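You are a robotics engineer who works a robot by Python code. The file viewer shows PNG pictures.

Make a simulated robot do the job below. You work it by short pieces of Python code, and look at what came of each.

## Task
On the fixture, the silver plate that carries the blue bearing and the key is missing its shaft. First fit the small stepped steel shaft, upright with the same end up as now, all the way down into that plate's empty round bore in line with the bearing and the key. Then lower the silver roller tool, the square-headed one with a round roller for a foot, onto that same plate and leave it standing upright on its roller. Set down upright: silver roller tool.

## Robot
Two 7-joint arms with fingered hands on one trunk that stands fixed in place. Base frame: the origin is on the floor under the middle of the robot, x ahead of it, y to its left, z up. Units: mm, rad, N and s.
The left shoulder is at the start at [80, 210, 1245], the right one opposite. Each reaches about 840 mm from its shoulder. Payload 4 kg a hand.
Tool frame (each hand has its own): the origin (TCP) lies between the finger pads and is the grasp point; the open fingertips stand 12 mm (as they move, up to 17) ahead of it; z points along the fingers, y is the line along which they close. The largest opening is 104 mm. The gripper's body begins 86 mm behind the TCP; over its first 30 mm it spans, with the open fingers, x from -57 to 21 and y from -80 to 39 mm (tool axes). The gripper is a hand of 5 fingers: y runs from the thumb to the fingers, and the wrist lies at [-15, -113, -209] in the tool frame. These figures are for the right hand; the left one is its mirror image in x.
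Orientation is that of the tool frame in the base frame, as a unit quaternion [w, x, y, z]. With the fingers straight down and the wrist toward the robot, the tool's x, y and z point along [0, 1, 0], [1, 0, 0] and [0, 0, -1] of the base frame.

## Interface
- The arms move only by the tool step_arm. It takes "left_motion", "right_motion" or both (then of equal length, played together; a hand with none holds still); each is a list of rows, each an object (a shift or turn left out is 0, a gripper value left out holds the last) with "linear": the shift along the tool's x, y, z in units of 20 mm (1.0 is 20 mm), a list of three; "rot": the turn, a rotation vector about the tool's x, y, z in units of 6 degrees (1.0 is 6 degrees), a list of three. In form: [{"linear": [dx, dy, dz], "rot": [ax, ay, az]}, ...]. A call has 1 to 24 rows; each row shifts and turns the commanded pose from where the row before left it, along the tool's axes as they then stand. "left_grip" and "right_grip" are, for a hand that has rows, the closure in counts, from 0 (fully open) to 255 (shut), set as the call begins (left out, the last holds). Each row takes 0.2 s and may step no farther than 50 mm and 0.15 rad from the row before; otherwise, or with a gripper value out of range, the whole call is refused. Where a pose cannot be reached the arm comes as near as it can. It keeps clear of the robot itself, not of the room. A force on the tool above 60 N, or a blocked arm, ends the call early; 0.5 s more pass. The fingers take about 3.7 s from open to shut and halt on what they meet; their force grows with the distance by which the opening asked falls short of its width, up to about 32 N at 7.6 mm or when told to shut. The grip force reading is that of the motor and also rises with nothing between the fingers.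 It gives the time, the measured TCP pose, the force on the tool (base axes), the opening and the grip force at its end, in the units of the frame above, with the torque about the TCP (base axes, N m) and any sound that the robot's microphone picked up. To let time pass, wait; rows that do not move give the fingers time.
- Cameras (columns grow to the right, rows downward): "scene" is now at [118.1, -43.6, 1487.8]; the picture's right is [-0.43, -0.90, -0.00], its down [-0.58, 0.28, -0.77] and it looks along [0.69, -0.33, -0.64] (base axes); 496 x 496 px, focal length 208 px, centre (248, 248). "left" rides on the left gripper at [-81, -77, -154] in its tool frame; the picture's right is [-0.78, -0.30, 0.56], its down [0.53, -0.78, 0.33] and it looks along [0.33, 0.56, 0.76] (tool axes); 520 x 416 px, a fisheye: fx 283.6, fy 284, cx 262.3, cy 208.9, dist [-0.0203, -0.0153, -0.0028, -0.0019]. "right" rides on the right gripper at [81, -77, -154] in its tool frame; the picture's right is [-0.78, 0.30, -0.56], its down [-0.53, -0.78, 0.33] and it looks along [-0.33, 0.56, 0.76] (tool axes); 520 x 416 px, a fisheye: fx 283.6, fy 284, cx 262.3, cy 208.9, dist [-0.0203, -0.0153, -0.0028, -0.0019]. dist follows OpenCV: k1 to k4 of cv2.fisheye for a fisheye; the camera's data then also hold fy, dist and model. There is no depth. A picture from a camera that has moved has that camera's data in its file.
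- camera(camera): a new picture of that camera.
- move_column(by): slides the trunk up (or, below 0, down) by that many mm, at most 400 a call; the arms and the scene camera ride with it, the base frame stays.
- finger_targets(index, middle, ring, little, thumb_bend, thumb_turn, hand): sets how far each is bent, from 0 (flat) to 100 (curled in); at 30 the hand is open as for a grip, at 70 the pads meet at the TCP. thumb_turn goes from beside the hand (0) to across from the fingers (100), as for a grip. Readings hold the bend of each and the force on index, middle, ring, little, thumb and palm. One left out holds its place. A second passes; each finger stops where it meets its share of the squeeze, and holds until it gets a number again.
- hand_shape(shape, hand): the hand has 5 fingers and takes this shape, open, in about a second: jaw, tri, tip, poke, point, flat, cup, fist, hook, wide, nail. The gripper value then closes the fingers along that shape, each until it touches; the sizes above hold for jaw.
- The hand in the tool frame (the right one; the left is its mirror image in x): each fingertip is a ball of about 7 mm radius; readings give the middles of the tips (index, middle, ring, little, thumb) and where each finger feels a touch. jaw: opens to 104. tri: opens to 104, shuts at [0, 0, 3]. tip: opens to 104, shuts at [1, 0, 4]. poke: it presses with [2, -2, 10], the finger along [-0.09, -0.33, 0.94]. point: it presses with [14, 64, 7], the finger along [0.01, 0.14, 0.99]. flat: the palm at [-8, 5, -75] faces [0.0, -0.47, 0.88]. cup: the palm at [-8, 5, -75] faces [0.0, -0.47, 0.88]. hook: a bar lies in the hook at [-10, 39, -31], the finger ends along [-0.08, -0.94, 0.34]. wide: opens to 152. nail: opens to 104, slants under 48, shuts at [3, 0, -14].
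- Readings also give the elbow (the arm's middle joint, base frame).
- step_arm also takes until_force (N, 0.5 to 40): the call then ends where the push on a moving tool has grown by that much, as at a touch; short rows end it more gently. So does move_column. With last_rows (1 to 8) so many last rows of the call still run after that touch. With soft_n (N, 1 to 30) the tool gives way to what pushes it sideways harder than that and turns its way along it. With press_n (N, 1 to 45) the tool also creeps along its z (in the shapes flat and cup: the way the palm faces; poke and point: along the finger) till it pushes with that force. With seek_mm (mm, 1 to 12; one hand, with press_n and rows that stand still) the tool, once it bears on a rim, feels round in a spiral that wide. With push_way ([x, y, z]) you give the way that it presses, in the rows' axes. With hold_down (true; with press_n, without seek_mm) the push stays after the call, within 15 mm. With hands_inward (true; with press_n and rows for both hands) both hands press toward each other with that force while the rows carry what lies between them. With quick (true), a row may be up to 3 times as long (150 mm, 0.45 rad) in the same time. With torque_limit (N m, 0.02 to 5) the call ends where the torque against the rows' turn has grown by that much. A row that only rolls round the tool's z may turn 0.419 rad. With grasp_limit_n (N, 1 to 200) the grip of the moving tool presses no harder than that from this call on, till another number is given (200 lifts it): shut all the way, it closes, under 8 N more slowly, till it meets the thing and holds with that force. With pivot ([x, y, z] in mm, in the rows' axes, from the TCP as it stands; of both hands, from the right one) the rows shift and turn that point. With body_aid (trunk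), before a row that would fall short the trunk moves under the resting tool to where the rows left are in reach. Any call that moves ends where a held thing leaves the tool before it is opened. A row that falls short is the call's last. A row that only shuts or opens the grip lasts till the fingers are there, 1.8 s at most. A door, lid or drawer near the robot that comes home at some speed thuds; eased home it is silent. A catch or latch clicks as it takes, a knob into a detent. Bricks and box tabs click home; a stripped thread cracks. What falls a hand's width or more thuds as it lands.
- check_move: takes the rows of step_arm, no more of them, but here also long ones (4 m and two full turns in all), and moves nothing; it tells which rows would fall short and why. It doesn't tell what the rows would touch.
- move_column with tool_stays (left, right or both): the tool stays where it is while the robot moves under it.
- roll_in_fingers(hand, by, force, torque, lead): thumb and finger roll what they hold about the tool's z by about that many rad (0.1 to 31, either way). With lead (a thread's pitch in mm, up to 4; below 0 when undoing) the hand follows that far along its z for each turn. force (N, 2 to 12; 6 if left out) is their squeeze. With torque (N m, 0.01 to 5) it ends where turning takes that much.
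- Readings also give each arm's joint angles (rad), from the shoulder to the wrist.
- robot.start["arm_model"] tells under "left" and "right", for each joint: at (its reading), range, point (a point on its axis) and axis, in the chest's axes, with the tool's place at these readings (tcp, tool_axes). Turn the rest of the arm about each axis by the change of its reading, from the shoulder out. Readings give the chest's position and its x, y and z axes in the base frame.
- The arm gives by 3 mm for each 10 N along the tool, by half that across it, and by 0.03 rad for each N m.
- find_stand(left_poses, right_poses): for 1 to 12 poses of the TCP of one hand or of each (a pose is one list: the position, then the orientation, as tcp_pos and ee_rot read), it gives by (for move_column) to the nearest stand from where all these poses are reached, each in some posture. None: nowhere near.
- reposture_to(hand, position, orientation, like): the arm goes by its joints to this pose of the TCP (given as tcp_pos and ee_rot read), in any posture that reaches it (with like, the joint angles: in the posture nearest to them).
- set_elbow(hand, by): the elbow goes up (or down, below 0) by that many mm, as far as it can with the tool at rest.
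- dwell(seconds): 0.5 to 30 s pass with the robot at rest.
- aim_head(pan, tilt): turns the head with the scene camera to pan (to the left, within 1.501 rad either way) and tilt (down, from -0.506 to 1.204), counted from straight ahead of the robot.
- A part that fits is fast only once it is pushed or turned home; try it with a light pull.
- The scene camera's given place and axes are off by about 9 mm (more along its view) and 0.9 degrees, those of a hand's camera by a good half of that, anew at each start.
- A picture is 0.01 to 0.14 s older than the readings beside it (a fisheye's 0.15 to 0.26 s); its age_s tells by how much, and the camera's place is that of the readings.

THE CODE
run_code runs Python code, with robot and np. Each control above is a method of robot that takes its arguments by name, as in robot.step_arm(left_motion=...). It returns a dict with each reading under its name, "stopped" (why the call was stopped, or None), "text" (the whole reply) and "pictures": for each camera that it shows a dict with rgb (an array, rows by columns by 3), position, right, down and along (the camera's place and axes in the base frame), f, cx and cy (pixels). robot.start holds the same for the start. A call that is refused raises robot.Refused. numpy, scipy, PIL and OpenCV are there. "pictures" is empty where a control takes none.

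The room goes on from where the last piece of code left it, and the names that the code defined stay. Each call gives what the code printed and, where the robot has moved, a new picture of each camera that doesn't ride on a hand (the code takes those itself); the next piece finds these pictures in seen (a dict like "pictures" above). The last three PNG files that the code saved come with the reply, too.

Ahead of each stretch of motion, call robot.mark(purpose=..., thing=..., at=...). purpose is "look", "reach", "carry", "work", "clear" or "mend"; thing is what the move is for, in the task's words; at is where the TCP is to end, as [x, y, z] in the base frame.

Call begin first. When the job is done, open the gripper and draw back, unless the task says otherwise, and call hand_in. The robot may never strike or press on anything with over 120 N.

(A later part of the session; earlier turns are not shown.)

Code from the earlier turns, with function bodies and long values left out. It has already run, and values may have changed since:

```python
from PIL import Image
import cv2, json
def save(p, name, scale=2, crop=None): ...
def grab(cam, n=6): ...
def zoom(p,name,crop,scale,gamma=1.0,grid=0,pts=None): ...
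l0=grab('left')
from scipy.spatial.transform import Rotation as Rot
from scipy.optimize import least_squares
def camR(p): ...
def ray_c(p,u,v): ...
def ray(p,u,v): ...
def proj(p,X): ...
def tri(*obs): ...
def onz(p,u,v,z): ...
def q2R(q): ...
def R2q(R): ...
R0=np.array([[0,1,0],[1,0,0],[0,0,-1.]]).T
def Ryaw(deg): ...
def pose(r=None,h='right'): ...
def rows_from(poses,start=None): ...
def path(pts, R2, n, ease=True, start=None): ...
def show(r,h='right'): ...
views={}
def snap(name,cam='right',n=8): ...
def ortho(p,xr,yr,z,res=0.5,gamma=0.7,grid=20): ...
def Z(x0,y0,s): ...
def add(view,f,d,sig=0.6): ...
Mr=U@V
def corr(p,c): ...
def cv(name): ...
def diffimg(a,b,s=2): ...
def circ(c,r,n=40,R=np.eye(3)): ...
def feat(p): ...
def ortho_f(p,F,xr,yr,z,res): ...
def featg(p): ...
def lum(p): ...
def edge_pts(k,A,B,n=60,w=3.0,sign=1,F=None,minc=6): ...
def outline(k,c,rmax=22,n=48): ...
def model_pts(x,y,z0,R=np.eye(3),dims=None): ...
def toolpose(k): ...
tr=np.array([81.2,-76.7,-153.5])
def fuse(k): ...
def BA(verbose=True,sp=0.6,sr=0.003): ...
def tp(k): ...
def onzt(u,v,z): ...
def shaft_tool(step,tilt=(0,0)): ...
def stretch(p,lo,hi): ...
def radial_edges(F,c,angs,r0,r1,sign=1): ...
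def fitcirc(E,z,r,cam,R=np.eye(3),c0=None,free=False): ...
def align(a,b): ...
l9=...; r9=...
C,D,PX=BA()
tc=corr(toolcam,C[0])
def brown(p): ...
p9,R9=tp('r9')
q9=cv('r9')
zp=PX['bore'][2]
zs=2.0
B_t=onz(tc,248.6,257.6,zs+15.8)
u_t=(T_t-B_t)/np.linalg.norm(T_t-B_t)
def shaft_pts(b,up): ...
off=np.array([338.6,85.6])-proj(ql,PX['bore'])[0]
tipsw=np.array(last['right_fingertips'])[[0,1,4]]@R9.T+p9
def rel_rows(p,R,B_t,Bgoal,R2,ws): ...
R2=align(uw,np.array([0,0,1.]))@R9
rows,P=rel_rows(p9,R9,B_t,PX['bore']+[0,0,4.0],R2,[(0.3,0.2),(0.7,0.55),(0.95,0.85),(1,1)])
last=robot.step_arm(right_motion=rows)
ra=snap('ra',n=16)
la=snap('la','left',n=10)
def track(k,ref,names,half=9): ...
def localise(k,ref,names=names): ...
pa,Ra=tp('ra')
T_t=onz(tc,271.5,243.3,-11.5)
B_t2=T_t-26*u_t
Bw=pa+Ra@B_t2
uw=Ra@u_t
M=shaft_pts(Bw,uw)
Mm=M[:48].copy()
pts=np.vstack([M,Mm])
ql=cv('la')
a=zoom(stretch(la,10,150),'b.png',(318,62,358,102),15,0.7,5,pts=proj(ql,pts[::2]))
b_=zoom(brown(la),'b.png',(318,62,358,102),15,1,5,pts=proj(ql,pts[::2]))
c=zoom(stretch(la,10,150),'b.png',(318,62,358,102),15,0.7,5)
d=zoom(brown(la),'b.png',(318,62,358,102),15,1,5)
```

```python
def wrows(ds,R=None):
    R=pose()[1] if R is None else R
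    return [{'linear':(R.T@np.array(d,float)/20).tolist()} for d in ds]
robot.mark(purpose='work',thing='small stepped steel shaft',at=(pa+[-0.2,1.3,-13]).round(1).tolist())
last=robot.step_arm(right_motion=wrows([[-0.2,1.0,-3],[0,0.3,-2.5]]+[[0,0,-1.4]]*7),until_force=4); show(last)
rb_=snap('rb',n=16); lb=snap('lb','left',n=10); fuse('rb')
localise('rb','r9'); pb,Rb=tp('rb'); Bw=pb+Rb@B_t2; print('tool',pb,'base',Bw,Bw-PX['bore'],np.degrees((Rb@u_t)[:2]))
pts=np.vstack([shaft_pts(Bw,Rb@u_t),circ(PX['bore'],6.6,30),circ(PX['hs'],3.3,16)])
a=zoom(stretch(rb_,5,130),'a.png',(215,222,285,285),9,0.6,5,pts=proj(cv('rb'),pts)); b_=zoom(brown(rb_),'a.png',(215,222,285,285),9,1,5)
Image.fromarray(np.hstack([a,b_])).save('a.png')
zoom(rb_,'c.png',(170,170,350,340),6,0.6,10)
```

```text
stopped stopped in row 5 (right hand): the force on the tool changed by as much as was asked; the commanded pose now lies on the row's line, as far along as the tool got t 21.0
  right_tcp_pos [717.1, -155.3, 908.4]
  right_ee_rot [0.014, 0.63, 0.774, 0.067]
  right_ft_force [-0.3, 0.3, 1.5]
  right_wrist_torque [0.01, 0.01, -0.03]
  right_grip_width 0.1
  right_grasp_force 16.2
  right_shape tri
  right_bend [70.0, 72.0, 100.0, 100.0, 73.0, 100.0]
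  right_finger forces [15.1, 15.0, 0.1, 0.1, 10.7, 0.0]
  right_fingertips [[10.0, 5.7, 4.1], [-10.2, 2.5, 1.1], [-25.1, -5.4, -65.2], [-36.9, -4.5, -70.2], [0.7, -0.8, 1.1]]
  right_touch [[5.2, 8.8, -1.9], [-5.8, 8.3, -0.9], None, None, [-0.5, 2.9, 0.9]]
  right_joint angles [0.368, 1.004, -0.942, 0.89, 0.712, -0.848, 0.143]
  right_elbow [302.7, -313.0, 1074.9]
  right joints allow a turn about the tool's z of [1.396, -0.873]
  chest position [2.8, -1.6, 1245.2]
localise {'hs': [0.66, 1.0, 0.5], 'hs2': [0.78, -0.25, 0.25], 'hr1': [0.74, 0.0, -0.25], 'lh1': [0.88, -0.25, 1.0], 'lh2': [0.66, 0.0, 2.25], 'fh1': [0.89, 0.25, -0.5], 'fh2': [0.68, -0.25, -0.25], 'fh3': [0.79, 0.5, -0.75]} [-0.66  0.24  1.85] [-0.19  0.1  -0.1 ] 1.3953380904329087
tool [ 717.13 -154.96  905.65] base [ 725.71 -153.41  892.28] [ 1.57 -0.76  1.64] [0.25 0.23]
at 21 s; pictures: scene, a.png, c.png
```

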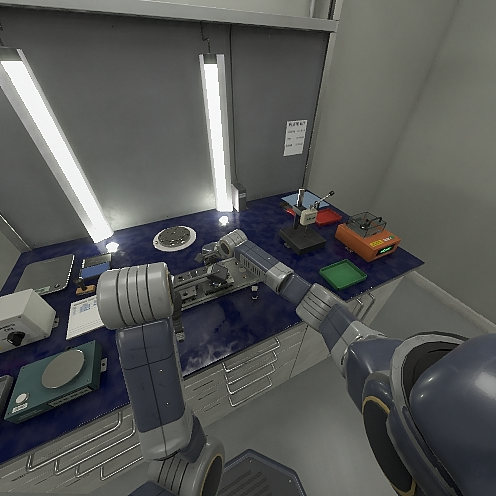

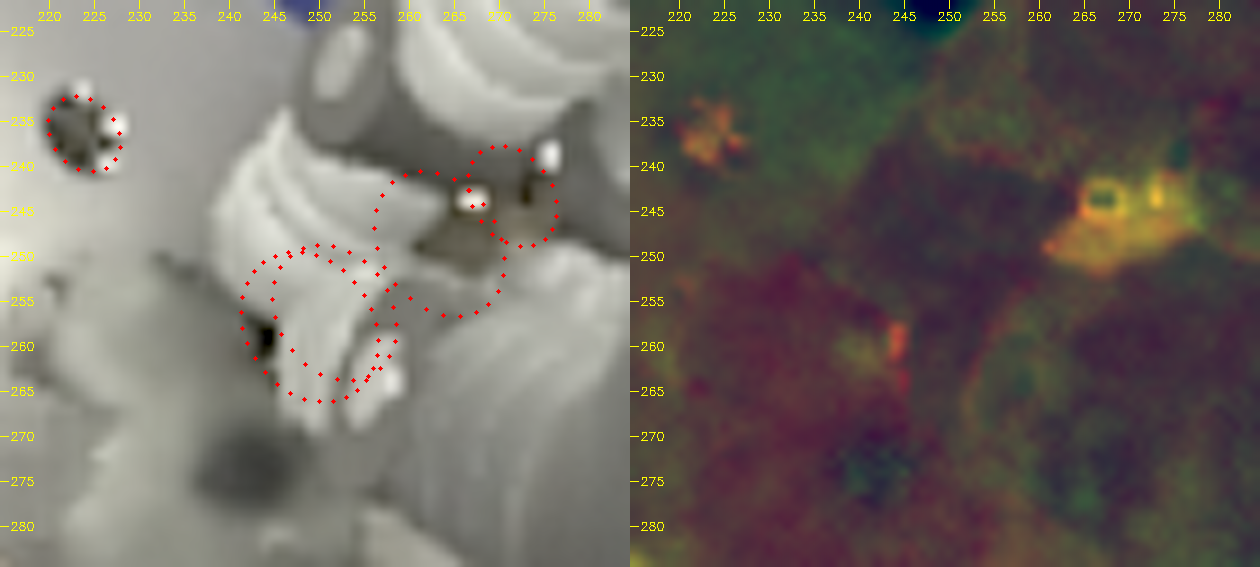

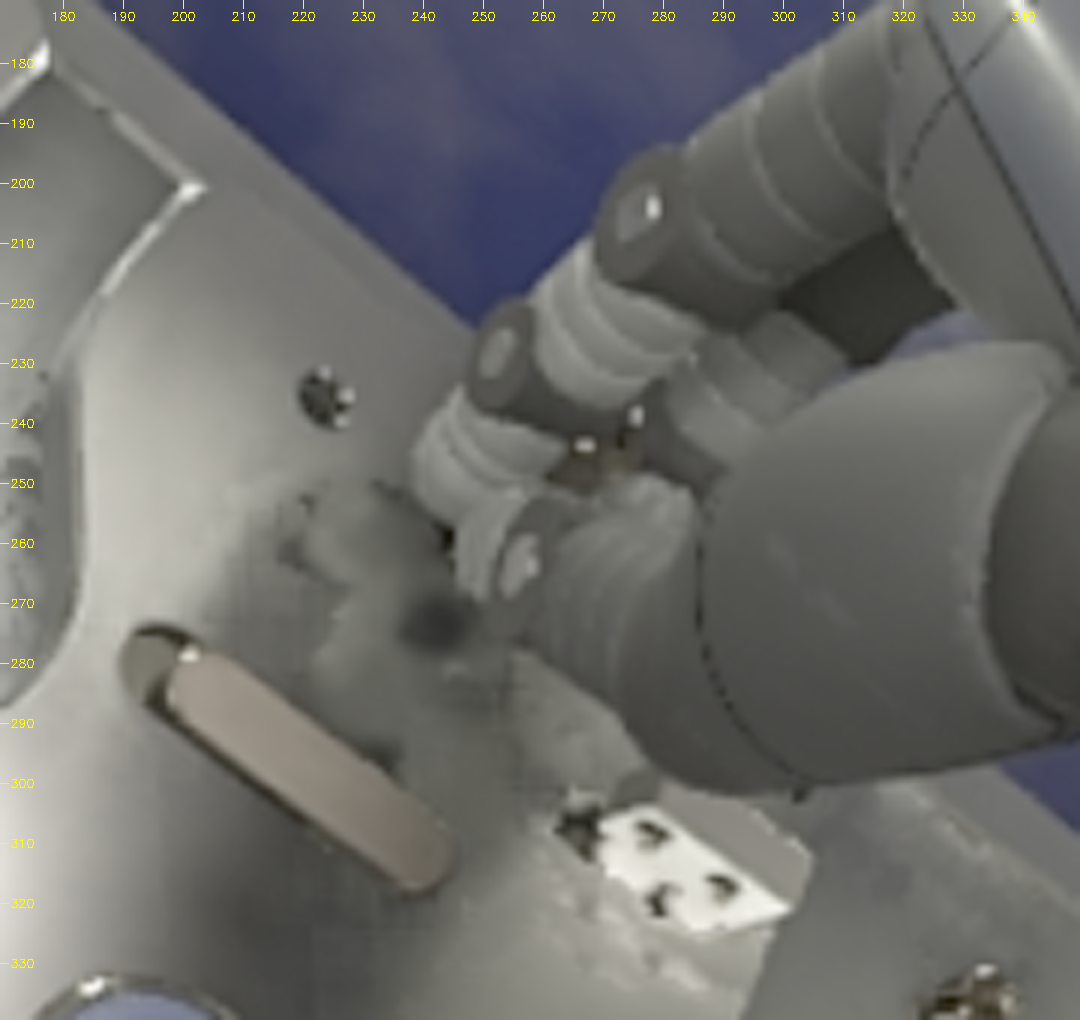

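```python
down_t=(pose()[1].T@np.array([0,0,-1.])).tolist()
last=robot.step_arm(right_motion=wrows([[-0.7,0.4,0]]*3+[[0,0,0]]*2),press_n=3,push_way=down_t); show(last)
def look(k,B=None):
    B=B_t2 if B is None else B
    p=snap(k,n=16); fuse(k); localise(k,'r9'); pb,Rb=tp(k); Bw=pb+Rb@B; print('tool',pb,'base',Bw,Bw-PX['bore'],np.degrees((Rb@u_t)[:2]))
    pts=np.vstack([shaft_pts(Bw,Rb@u_t),circ(PX['bore'],6.6,30),circ(PX['hs'],3.3,16)])
    a=zoom(stretch(p,5,130),'a.png',(215,222,285,285),9,0.6,5,pts=proj(cv(k),pts)); b_=zoom(brown(p),'a.png',(215,222,285,285),9,1,5)
    Image.fromarray(np.hstack([a,b_])).save('a.png')
    zoom(p,'c.png',(170,170,350,340),6,0.6,10); return p
rc=look('rc')
```

```text
stopped None t 22.1
  right_tcp_pos [714.5, -154.0, 907.9]
  right_ee_rot [0.014, 0.63, 0.774, 0.067]
  right_ft_force [-0.4, 1.0, 2.8]
  right_mean force [0.32, 0.12, 2.54]
  right_wrist_torque [-0.01, -0.04, 0.0]
  right_grip_width 0.1
  right_grasp_force 16.2
  right_shape tri
  right_bend [70.0, 72.0, 100.0, 100.0, 73.0, 100.0]
  right_finger forces [15.1, 15.4, 0.0, 0.0, 10.3, 0.0]
  right_fingertips [[10.0, 5.7, 4.1], [-10.2, 2.5, 1.1], [-25.1, -5.4, -65.2], [-36.9, -4.5, -70.2], [0.7, -0.8, 1.1]]
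  right_touch [[5.2, 8.7, -2.6], [-5.8, 7.9, -0.5], None, None, [-0.8, 2.6, 1.0]]
  right_joint angles [0.374, 0.995, -0.944, 0.904, 0.705, -0.848, 0.148]
  right_elbow [299.9, -316.9, 1071.1]
  right joints allow a turn about the tool's z of [1.396, -0.873]
  chest position [3.0, -1.5, 1244.2]
localise {'hs': [0.65, 1.5, 1.25], 'hs2': [0.75, 0.25, 0.75], 'hr1': [0.75, 0.75, 0.25], 'lh1': [0.86, 0.25, 1.5], 'lh2': [0.71, 0.75, 1.25], 'fh1': [0.87, 1.25, -0.25], 'fh3': [0.67, 1.0, 0.0]} [-0.08  1.11  0.97] [-0.1   0.07  0.07] 0.7815612773329644
tool [ 714.37 -154.35  906.2 ] base [ 723.02 -152.73  892.89] [-1.12 -0.08  2.24] [-0.06 -0.04]
at 22 s; pictures: scene, a.png, c.png
```

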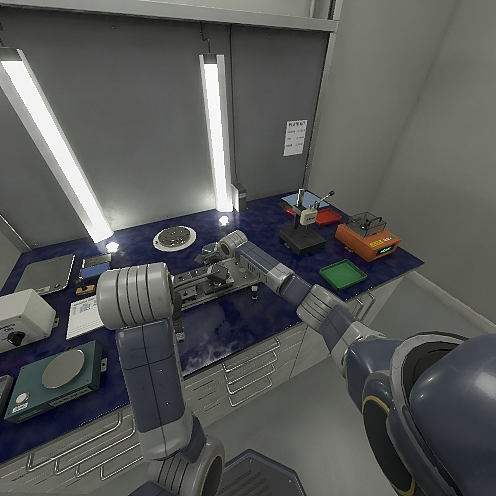

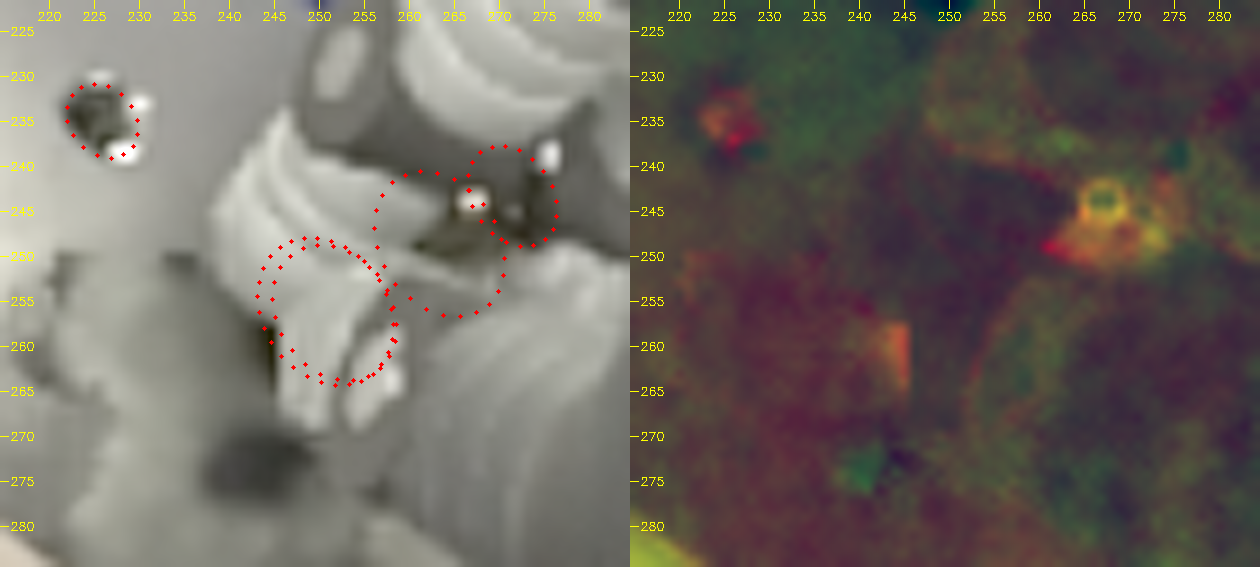

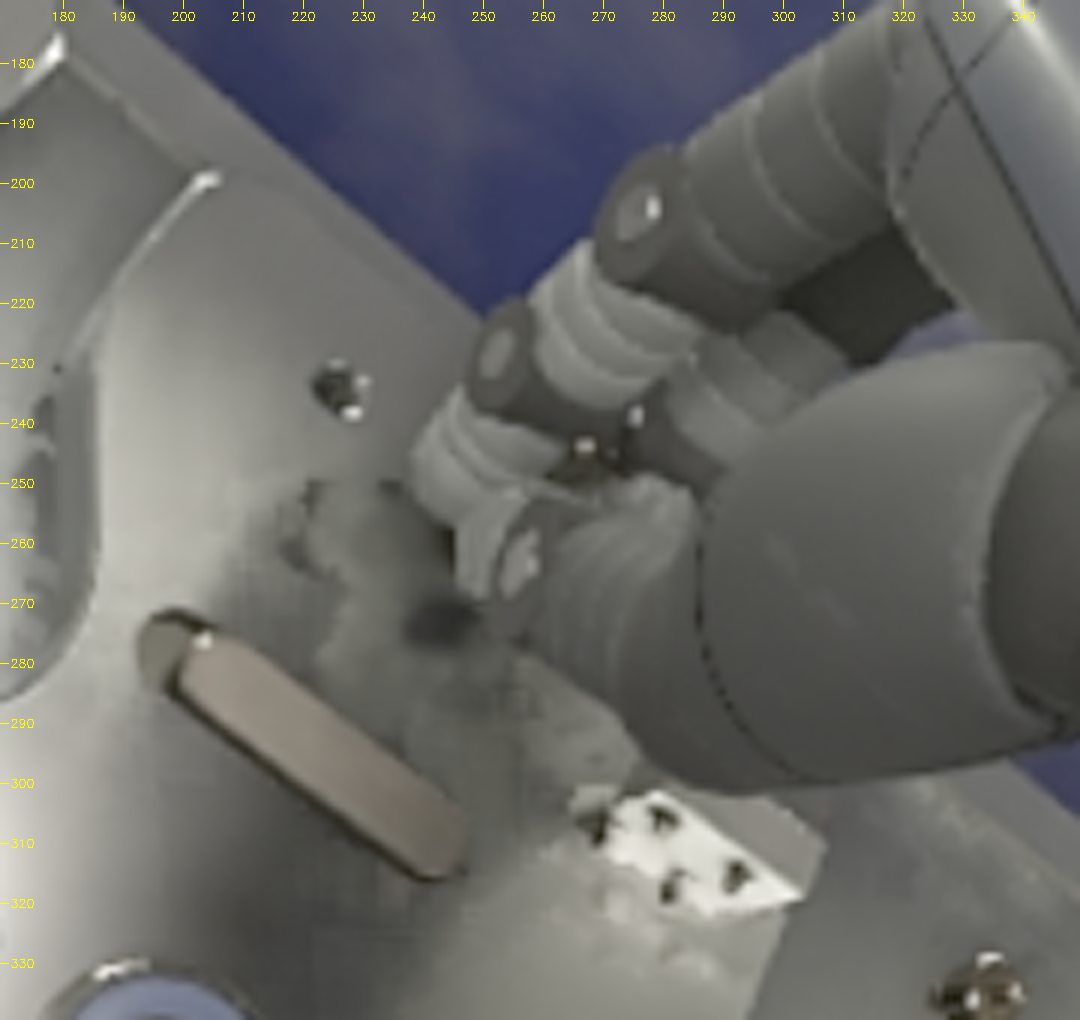

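```python
last=robot.step_arm(right_motion=[{}]*3,press_n=8,push_way=down_t,seek_mm=3); show(last); print([ (k,last[k]) for k in last if k not in robot.start])
rd=look('rd')
```

```text
stopped None t 39.0
  right_tcp_pos [714.3, -159.1, 904.6]
  right_ee_rot [0.015, 0.629, 0.774, 0.074]
  right_ft_force [-1.2, 2.1, 4.1]
  right_mean force [-0.7, 0.07, 4.27]
  right_wrist_torque [-0.01, -0.05, 0.05]
  right_grip_width 0.1
  right_grasp_force 16.1
  right_shape tri
  right_bend [70.0, 72.0, 100.0, 100.0, 72.0, 100.0]
  right_finger forces [2.3, 4.6, 0.0, 0.0, 0.0, 0.0]
  right_fingertips [[9.2, 3.7, 3.8], [-11.3, 2.5, 1.4], [-25.1, -5.4, -65.2], [-36.9, -4.5, -70.2], [-0.3, 1.8, 0.8]]
  right_touch [[6.8, 13.8, -7.1], [-5.2, 15.2, -5.3], None, None, None]
  right_joint angles [0.379, 0.969, -0.904, 0.909, 0.695, -0.84, 0.112]
  right_elbow [295.6, -312.7, 1062.5]
  right joints allow a turn about the tool's z of [1.396, -0.873]
  chest position [2.7, -1.2, 1244.1]
[('left_mean force', [-0.03, -0.04, -0.06]), ('right_mean force', [-0.7, 0.07, 4.27]), ('right_touch', [[6.8, 13.8, -7.1], [-5.2, 15.2, -5.3], None, None, None]), ("right joints allow a turn about the tool's z of", [1.396, -0.873]), ('the right tool went since the first touch', [0.0, -4.5, -2.8])]
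localise {'hs': [0.66, 1.25, -0.5], 'hs2': [0.7, 0.25, -1.25], 'hr1': [0.63, 0.25, -2.0], 'lh1': [0.86, 0.0, -0.75], 'lh2': [0.77, 0.5, -1.75], 'fh1': [0.89, 0.5, -3.0], 'fh3': [0.74, 0.75, -2.75]} [-0.93  0.15  0.44] [ 0.13 -0.09  0.13] 1.3031054122722256
tool [ 714.29 -157.8   903.15] base [ 723.1  -155.98  889.97] [-1.05 -3.34 -0.67] [-0.77 -0.78]
at 39 s; pictures: scene, a.png, c.png
```

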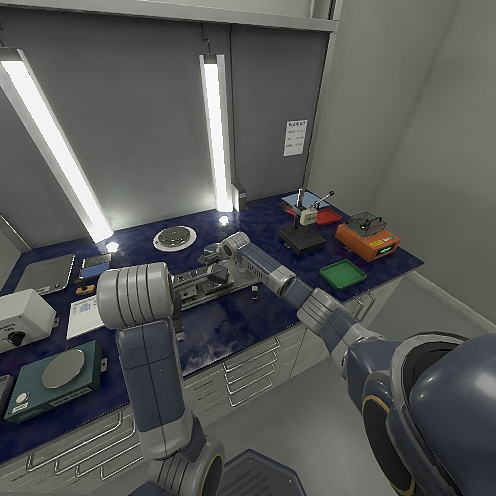

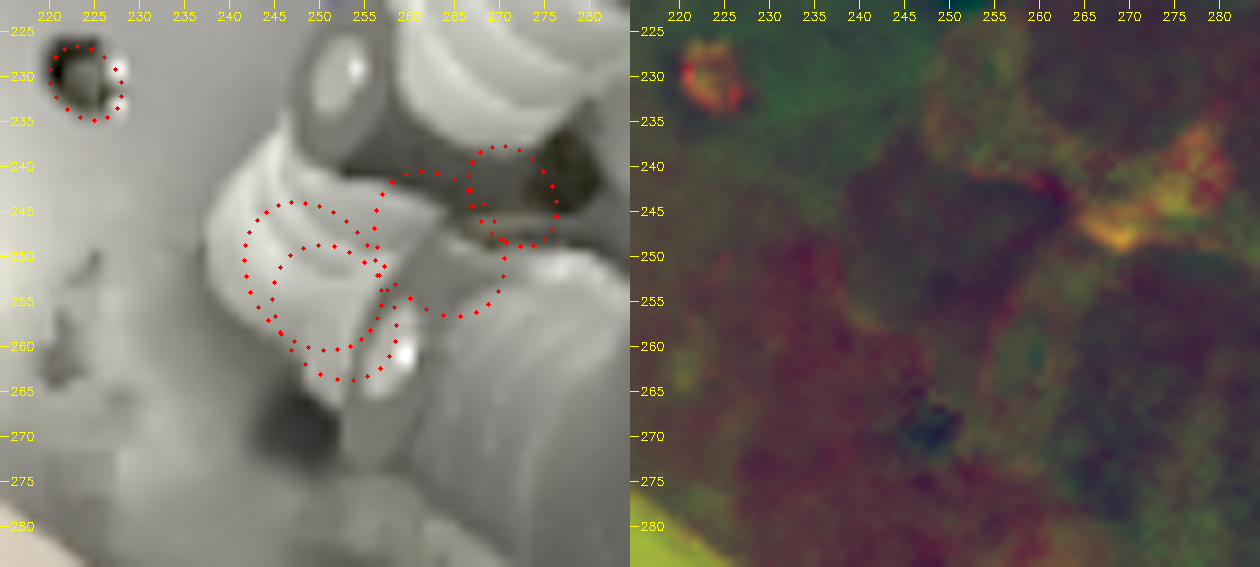

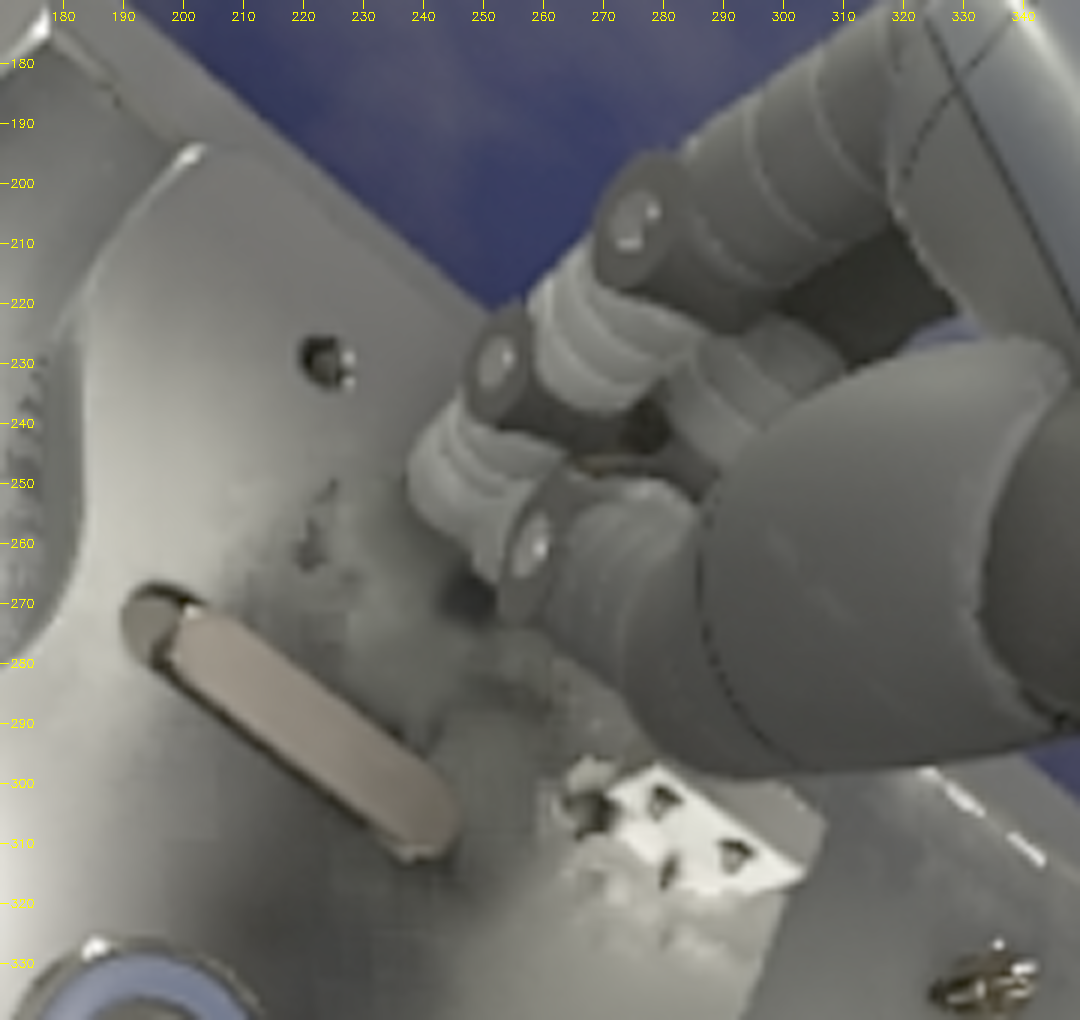

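```python
ld=snap('ld','left',n=10); sd=snap('sd','scene'); D['ld']=D['l0']
AM=robot.start['arm_model']
def FK(h,q):
    m=AM[h]; R=np.eye(3); t=np.zeros(3); J=[]
    for i in range(7):
        a=np.array(m['axis'][i]); a/=np.linalg.norm(a); p=np.array(m['point'][i]); J.append(R@p+t)
        Ri=Rot.from_rotvec(a*(q[i]-m['at'][i])).as_matrix(); t=R@(p-Ri@p)+t; R=R@Ri
    c=np.array(last['chest position']); A=np.array(last['chest axes']).T
    return A@(R@np.array(m['tcp'])+t)+c, A@R@np.array(m['tool_axes']).T, np.array(J)@A.T+c
print(FK('right',last['right_joint angles']), pose())
zoom(ld,'a.png',(210,0,400,230),5,0.7,10)
zoom(r9,'b.png',(0,50,130,240),6,0.7,10)
zoom(sd,'c.png',(120,200,320,350),6,0.7,10)
```

```text
(array([ 712.29, -157.9 ,  905.23]), array([[-0.21,  0.97,  0.12],
       [ 0.98,  0.2 ,  0.09],
       [ 0.07,  0.14, -0.99]]), array([[  80.56, -209.03, 1314.43],
       [  80.54, -209.03, 1244.42],
       [ 149.44, -236.53, 1193.48],
       [ 297.88, -312.76, 1064.35],
       [ 385.18, -273.08, 1084.73],
       [ 580.38, -214.66, 1095.66],
       [ 627.92, -201.13, 1046.14]])) (array([ 714.3, -159.1,  904.6]), array([[-0.21,  0.97,  0.12],
       [ 0.98,  0.2 ,  0.1 ],
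       [ 0.07,  0.13, -0.99]]))
at 39 s; pictures: a.png, b.png, c.png
```

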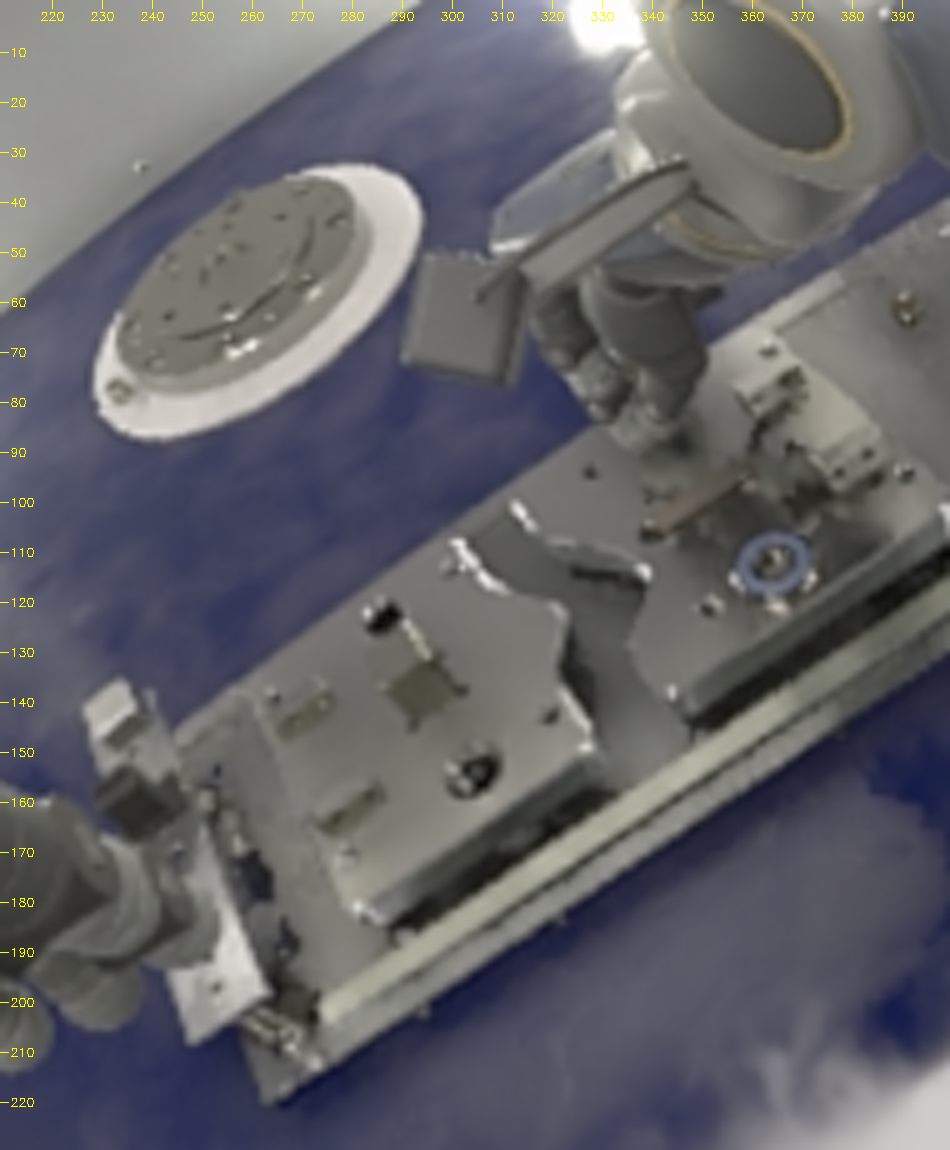

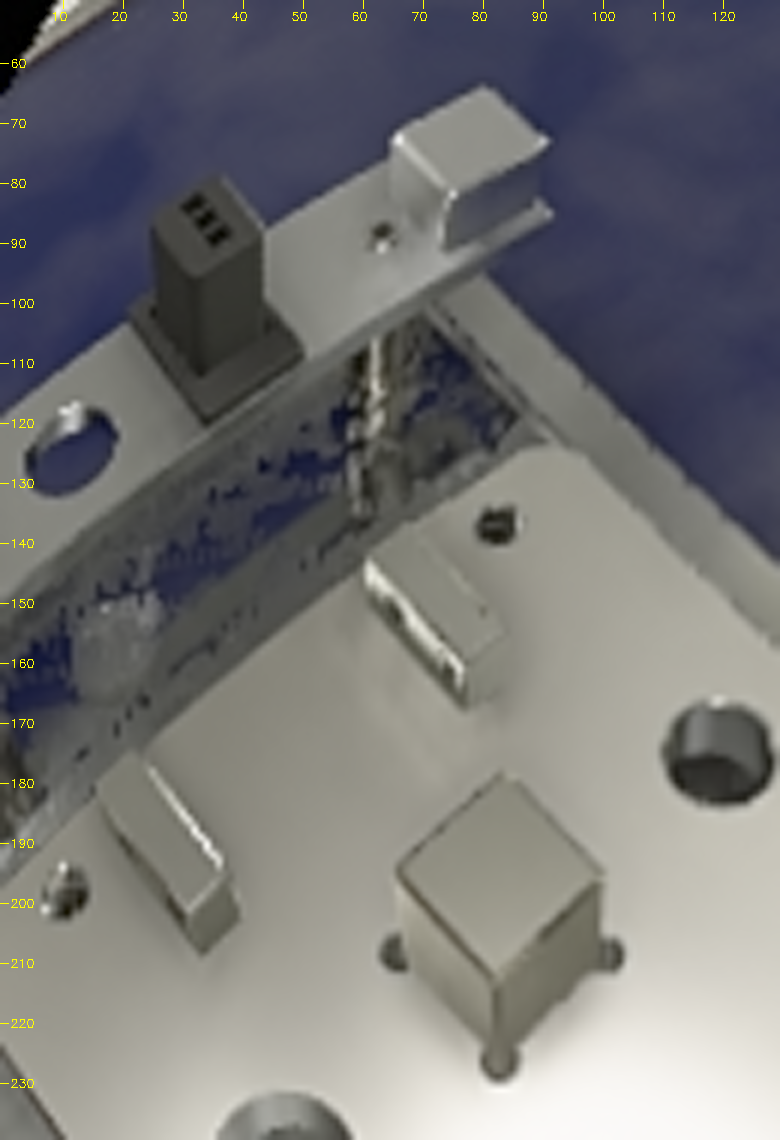

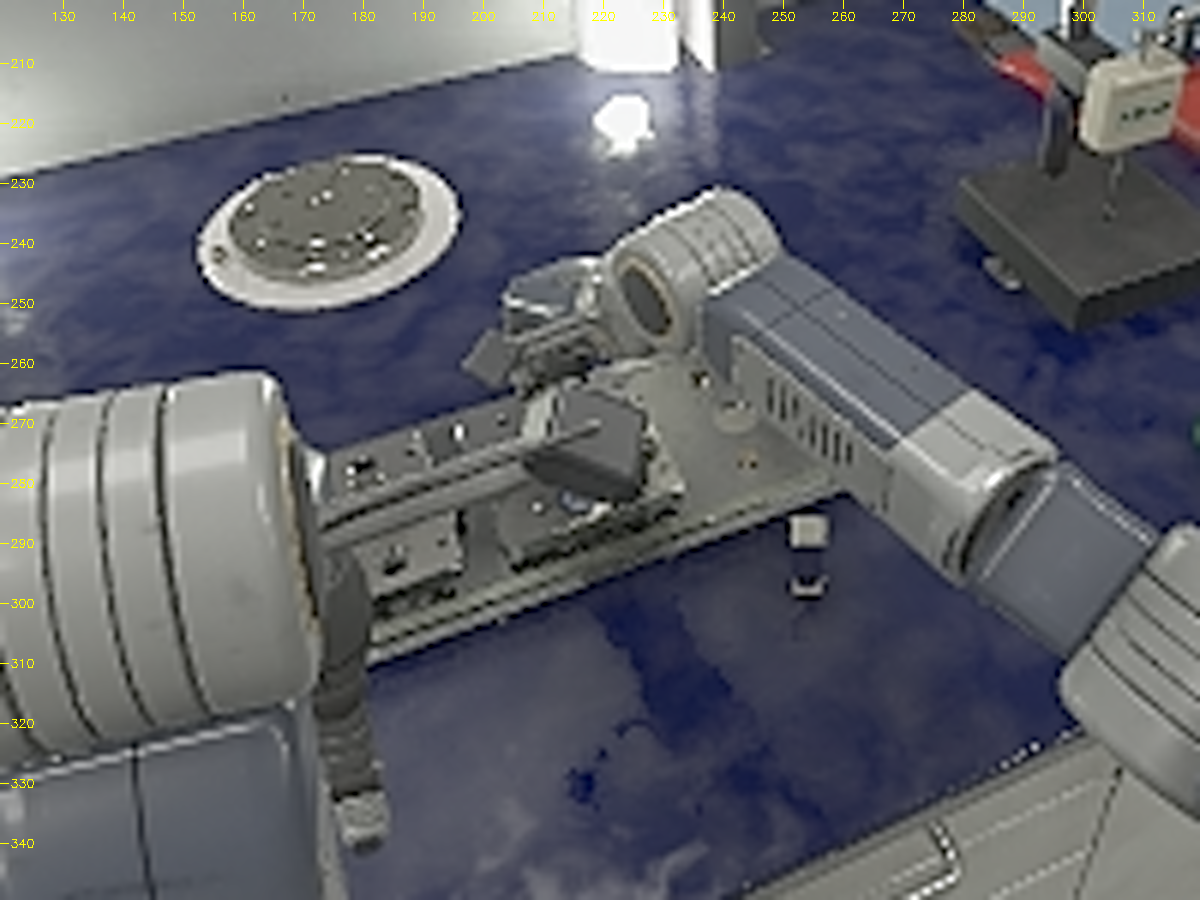

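```python
print('sensor',tri((cv('r9'),34,86.5),(cv('ld'),233,157)),'block',tri((cv('r9'),77,73),(cv('ld'),231,140)),'cube',tri((cv('r9'),82.5,195),(cv('r0'),115.5,36.5)),'disc',tri((cv('r9'),283,82),(cv('ld'),254,52)))
print('wall',onz(cv('r9'),330,85,852))
Ml=np.diag([-1,1,1])@Mr@np.diag([-1,1,1]); tl=tr*[-1,1,1]
HS=np.array([(-6,58,3,10),(11,58,4,10),(28,60,0,10),(43,57,-20,10),(0,-59,2,11),(-5,60,-35,15),(20,60,-35,15),(45,55,-50,15),(-5,45,-65,18),(40,42,-70,18),(15,5,-92,45),(15,-35,-120,44),(0,-50,-70,27),(0,-58,-30,16),(15,-71,-153,44),(15,-113,-209,64),(-85,-83,-162,32),(-50,-77,-160,16)],float)
def spheres(h,q):
    p,R,J=FK(h,q); S=HS.copy()
    if h=='right': S[:,0]*=-1
    out=np.c_[S[:,:3]@R.T+p,S[:,3]]
    arm=[np.r_[J[5]+(J[3]-J[5])*t,56] for t in (0.2,0.4,0.6,0.8,1)]+[np.r_[J[3]+(J[1]-J[3])*t,60] for t in (0.25,0.5)]
    return np.vstack([out,arm]),p,R
boxes=[([390,-1000,0],[1200,1000,853]),([592,-400,0],[772,100,892]),([650,-215,0],[720,30,917]),([610,25,0],[765,90,955]),([860,-190,0],[1030,-20,890]),([1070,-1000,0],[1300,1000,2000]),([400,170,0],[600,450,930]),([560,300,0],[800,600,1020]),([760,130,0],[1000,300,930])]
def clear(S,other):
    d=[]
    for lo,hi in boxes:
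        e=np.maximum(np.maximum(np.array(lo)-S[:,:3],S[:,:3]-np.array(hi)),0); d.append(np.linalg.norm(e,axis=1)-S[:,3])
    d2=np.linalg.norm(S[:,None,:3]-other[None,:,:3],axis=2)-S[:,None,3]-other[None,:,3]
    return np.min(d,0),d2.min(1)
SR=spheres('right',last['right_joint angles'])[0]; SR=np.vstack([SR,SR+[0,0,40,0],SR+[20,15,0,0]])
ql0=np.array(last['left_joint angles']); rng=np.array(AM['left']['range']); target=PX['bore']+[3,0,3]
def lcam(p,R):
    q=dict(l0); q['position']=p+R@tl; q['right'],q['down'],q['along']=(R@Ml).T; return q
def info(q):
    S,p,R=spheres('left',q); c=lcam(p,R); v=c['position']-target; d=np.linalg.norm(v)
    return S,p,R,d,np.degrees(np.arcsin(v[2]/d)),np.degrees(np.arctan2(v[1],v[0])),proj(c,target)[0]
def cost(q):
    S,p,R,d,el,az,uv=info(q); c1,c2=clear(S,SR); h=lambda x:np.maximum(x,0)
    vis=min(h(330-uv[0]),h(uv[1]-110))
    return np.r_[d/60,h(el-22)/5,h(az-88)/7,h(35-c1)/3,h(45-c2)/3,vis/10,h(uv[0]-470)/10,h(50-uv[1])/10,h(uv[1]-330)/10,h(np.hypot(uv[0]-262,uv[1]-209)-235)/10,(q-ql0)*0.25]
rs=np.random.RandomState(0); sol=[]
for i in range(24):
    q0=np.clip(np.array([-0.2,1.0,0.8,0.8,-0.7,-0.8,0])+rs.randn(7)*np.array([.3,.3,.8,.3,1,.6,1.2]),rng[:,0]+0.36,rng[:,1]-0.2)
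    S=least_squares(cost,q0,bounds=(rng[:,0]+np.array([.15,.15,.15,.35,.15,.15,.15]),rng[:,1]-0.15),max_nfev=60); sol.append((S.cost,S.x))
sol.sort(key=lambda s:s[0])
for c,q in sol[:10]:
    S,p,R,d,el,az,uv=info(q); c1,c2=clear(S,SR); print(round(c,2),q,'tcp',p.round(),'z',R[:,2],'d,el,az',round(d),round(el),round(az),uv.round(),c1.min().round(),c2.min().round())
```

```text
sensor (array([706.09,  72.17, 920.16]), array([1.22, 1.22])) block (array([751.8 ,  66.08, 914.6 ]), array([0.38, 0.38])) cube (array([683.01, -34.39, 911.39]), array([0.55, 0.55])) disc (array([1045.63,  -63.12,  874.68]), array([0.15, 0.15]))
wall [1241.46 -128.45  852.  ]
12.69 [-0.32  1.1   0.13  0.39 -2.47 -0.8   0.56] tcp [ 808.  152. 1179.] z [0.46 0.79 0.41] d,el,az 282 29 95 [327. 331.] 34.0 45.0
12.88 [-0.16  0.97 -0.11  0.69 -1.34 -0.48  0.49] tcp [ 827.  179. 1072.] z [ 0.67  0.65 -0.36] d,el,az 260 30 102 [323. 110.] 34.0 105.0
13.21 [-0.5   1.14  1.22  0.48 -2.26  0.51 -1.55] tcp [ 822.  -20. 1075.] z [ 0.83 -0.16  0.53] d,el,az 295 24 95 [61. 81.] 35.0 45.0
14.31 [-0.5   1.17  1.29  0.76 -1.31 -0.04 -0.54] tcp [ 818.  213. 1031.] z [ 0.61  0.57 -0.55] d,el,az 285 27 103 [389.  49.] 35.0 126.0
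14.47 [-0.25  1.08 -0.23  0.49 -1.69 -0.92  0.08] tcp [ 789.  195. 1151.] z [0.34 0.9  0.27] d,el,az 293 27 101 [326. 332.] 35.0 47.0
15.88 [-0.12  1.16 -0.12  0.39  1.56 -0.78 -2.71] tcp [ 802.  -39. 1073.] z [ 0.91 -0.29 -0.28] d,el,az 266 29 109 [431.  47.] 34.0 58.0
22.4 [-0.2   1.23  0.85  0.45  0.18 -0.95 -1.84] tcp [794.  76. 994.] z [ 0.59 -0.05 -0.81] d,el,az 333 29 112 [386.  47.] 35.0 135.0
23.83 [-0.25  1.1   0.93  0.64  0.08 -0.92 -1.09] tcp [763. 107. 945.] z [ 0.29 -0.21 -0.93] d,el,az 329 31 113 [469.  96.] 33.0 135.0
23.88 [ 0.02  0.96 -0.04  0.67  0.7  -0.8  -0.76] tcp [763. 108. 945.] z [ 0.31 -0.21 -0.93] d,el,az 328 31 114 [471.  96.] 33.0 134.0
24.01 [-0.34  1.19  1.32  0.7  -0.14 -0.89 -1.28] tcp [762. 109. 945.] z [ 0.33 -0.2  -0.92] d,el,az 326 30 115 [473.  94.] 33.0 133.0
at 39 s; pictures: none, as the robot has not moved
```

```python
boxes=[([390,-1000,0],[1300,1000,853]),([592,-400,0],[772,100,892]),([650,-215,0],[720,30,913]),([605,45,0],[768,92,923]),([960,-160,0],[1140,30,880]),([1200,-1000,0],[1400,1000,2000]),([400,150,0],[600,450,930]),([560,300,0],[800,600,1020]),([800,150,0],[1000,320,930])]
def cost(q):
    S,p,R,d,el,az,uv=info(q); c1,c2=clear(S,SR); h=lambda x:np.maximum(x,0)
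    vis=min(h(300-uv[0]),h(uv[1]-110))
    return np.r_[d/50,h(el-24)/5,h(az-90)/7,h(30-c1)/3,h(40-c2)/3,vis/10,h(uv[0]-470)/10,h(45-uv[1])/10,h(uv[1]-300)/10,h(np.hypot(uv[0]-262,uv[1]-209)-245)/10,(q-ql0)*0.25]
sol=[]
for i in range(30):
    q0=np.clip(np.array([-0.2,1.0,0.5,0.8,-0.9,-0.5,0])+rs.randn(7)*np.array([.3,.3,.8,.3,1,.6,1.0]),rng[:,0]+0.36,rng[:,1]-0.2)
    S=least_squares(cost,q0,bounds=(rng[:,0]+np.array([.15,.15,.15,.35,.15,.15,.15]),rng[:,1]-0.15),max_nfev=120); sol.append((S.cost,S.x))
sol.sort(key=lambda s:s[0])
for c,q in sol[:14]:
    S,p,R,d,el,az,uv=info(q); c1,c2=clear(S,SR); print(round(c,2),q,'tcp',p.round(),'z',R[:,2],'rot',round(np.degrees(Rot.from_matrix(R@R0.T).magnitude())),'d,el,az',round(d),round(el),round(az),uv.round(),c1.min().round(),c2.min().round())
```

```text
8.93 [-0.16  1.07 -0.8   0.38 -1.66 -0.77  1.32] tcp [ 828.   93. 1085.] z [ 0.8   0.6  -0.05] rot 89 d,el,az 186 28 102 [300. 124.] 30.0 45.0
9.02 [-0.43  1.04  0.64  0.38 -0.26  0.71 -1.44] tcp [ 819.   75. 1111.] z [0.82 0.55 0.12] rot 99 d,el,az 188 28 101 [295. 110.] 30.0 46.0
9.02 [-0.49  1.1   1.06  0.38 -0.72  0.74 -1.35] tcp [ 819.   76. 1111.] z [0.82 0.56 0.12] rot 98 d,el,az 188 28 101 [295. 110.] 30.0 46.0
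9.03 [-0.49  1.11  1.12  0.39 -0.79  0.75 -1.32] tcp [ 819.   76. 1111.] z [0.82 0.55 0.12] rot 98 d,el,az 188 28 101 [296. 110.] 30.0 47.0
9.09 [-0.25  1.02 -0.2   0.38 -1.35 -0.73  1.14] tcp [806. 150. 959.] z [ 0.52  0.55 -0.65] rot 50 d,el,az 180 27 105 [300. 182.] 30.0 54.0
9.09 [-0.25  1.02 -0.2   0.38 -1.35 -0.73  1.14] tcp [806. 150. 959.] z [ 0.52  0.55 -0.65] rot 50 d,el,az 180 27 105 [300. 182.] 30.0 54.0
9.17 [-0.29  1.02  0.04  0.39 -1.48 -0.7   1.05] tcp [803. 154. 954.] z [ 0.49  0.56 -0.67] rot 48 d,el,az 183 26 105 [300. 180.] 30.0 55.0
9.51 [-0.22  0.99 -0.28  0.43 -1.25 -0.75  1.13] tcp [801. 156. 956.] z [ 0.52  0.54 -0.66] rot 49 d,el,az 185 26 105 [300. 183.] 30.0 59.0
9.54 [-0.36  1.05  0.45  0.38 -1.72 -0.62  0.9 ] tcp [801. 162. 947.] z [ 0.43  0.56 -0.71] rot 45 d,el,az 191 26 104 [318. 162.] 30.0 61.0
9.62 [-0.41  1.02  0.7   0.43 -0.4   0.6  -1.12] tcp [ 830.   86. 1086.] z [ 0.88  0.46 -0.05] rot 89 d,el,az 192 27 103 [360.  55.] 30.0 69.0
9.66 [-0.38  1.05  0.53  0.4  -1.8  -0.59  0.93] tcp [801. 162. 946.] z [ 0.45  0.54 -0.71] rot 45 d,el,az 192 26 104 [325. 159.] 30.0 64.0
10.32 [-0.52  1.31  2.16  0.5  -1.98  1.05 -1.1 ] tcp [ 803.   71. 1120.] z [0.85 0.49 0.18] rot 102 d,el,az 193 28 104 [325.  59.] 30.0 60.0
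10.37 [-0.22  0.98 -0.25  0.5  -1.09 -0.83  0.95] tcp [784. 168. 946.] z [ 0.41  0.56 -0.72] rot 45 d,el,az 193 26 106 [300. 182.] 30.0 59.0
11.73 [-0.17  1.06 -0.89  0.39 -1.82 -1.14  0.97] tcp [ 772.  107. 1163.] z [0.53 0.71 0.46] rot 117 d,el,az 229 26 97 [291. 302.] 30.0 40.0
at 39 s; pictures: none, as the robot has not moved
```

```python
Image.fromarray(ortho(cv('s1'),(380,1250),(-300,600),853,1.0,0.7,50)).save('a.png')
def cost2(q):
    S,p,R,d,el,az,uv=info(q); return np.r_[cost(q),Rot.from_matrix(R@R0.T).magnitude()*1.5,max(0,975-p[2])/10]
S=least_squares(cost2,np.array([-0.29,1.02,0.04,0.65,-1.48,-0.7,1.05]),bounds=(rng[:,0]+np.array([.15,.15,.15,.57,.15,.15,.15]),rng[:,1]-0.15),max_nfev=400); qL=S.x
S,pL,RL,d,el,az,uv=info(qL); c1,c2=clear(S,SR); print(qL,pL,RL[:,2],d,el,az,uv,c1.min(),c2.min(),lcam(pL,RL)['position'])
def IK(h,p,R,q0):
    def f(q):
        a,B,_=FK(h,q); return np.r_[(a-p),Rot.from_matrix(B@R.T).as_rotvec()*200,(q-q0)*3]
    return least_squares(f,q0).x
st=pose(h='left'); PL=path([[600,215,1090],pL],RL,14,start=st); q=ql0.copy(); SR0=spheres('right',last['right_joint angles'])[0]
for p,R in PL:
    q=IK('left',p,R,q); c1,c2=clear(spheres('left',q)[0],SR0); print(p.round(),q,c1.min().round(),c2.min().round())
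rowsL=rows_from(PL,start=st); print(max(np.linalg.norm(r['linear'])*20 for r in rowsL)); print(robot.check_move(left_motion=rowsL)['text'])
```

```text
[-0.22  0.89 -0.15  0.6  -1.39 -0.73  1.12] [791.56 168.38 974.03] [ 0.57  0.55 -0.62] 201.73926242558528 26.240902512883828 107.30374136356016 [299.77 183.71] 35.58206365364536 72.11856843513706 [673.32  20.11 982.84]
[ 439.    7. 1089.] [-0.96  0.81  0.35  1.92 -0.72 -1.98  0.11] 187.0 107.0
[ 453.   25. 1088.] [-0.92  0.8   0.35  1.92 -0.72 -1.94  0.07] 180.0 112.0
[ 473.   47. 1087.] [-0.87  0.77  0.35  1.92 -0.71 -1.87  0.03] 171.0 123.0
[ 497.   72. 1085.] [-0.81  0.75  0.36  1.91 -0.7  -1.77 -0.01] 153.0 139.0
[ 526.   97. 1080.] [-0.75  0.71  0.37  1.88 -0.68 -1.65 -0.03] 135.0 159.0
[ 558.  121. 1074.] [-0.69  0.68  0.38  1.82 -0.66 -1.51 -0.04] 118.0 157.0
[ 593.  143. 1064.] [-0.63  0.66  0.38  1.74 -0.66 -1.34 -0.03] 101.0 132.0
[ 630.  159. 1052.] [-0.57  0.65  0.38  1.62 -0.69 -1.16  0.01] 85.0 107.0
[ 667.  170. 1038.] [-0.52  0.66  0.37  1.47 -0.76 -0.99  0.1 ] 69.0 86.0
[ 702.  176. 1022.] [-0.48  0.69  0.35  1.31 -0.89 -0.83  0.23] 69.0 73.0
[ 733.  176. 1007.] [-0.43  0.73  0.32  1.12 -1.07 -0.71  0.43] 70.0 70.0
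[759. 174. 993.] [-0.38  0.78  0.25  0.93 -1.28 -0.66  0.68] 61.0 76.0
[779. 171. 982.] [-0.33  0.83  0.15  0.75 -1.46 -0.65  0.93] 47.0 86.0
[792. 168. 974.] [-0.3   0.89  0.08  0.61 -1.57 -0.67  1.11] 36.0 84.0
42.21056330834662
every row is in reach
left fingertips at the last pose, as now bent (base frame): [[837.0, 163.0, 1007.0], [833.0, 178.0, 1015.0], [826.0, 190.0, 1025.0], [808.0, 192.0, 1042.0], [746.0, 173.0, 934.0]]
at 39 s; pictures: scene, a.png
```

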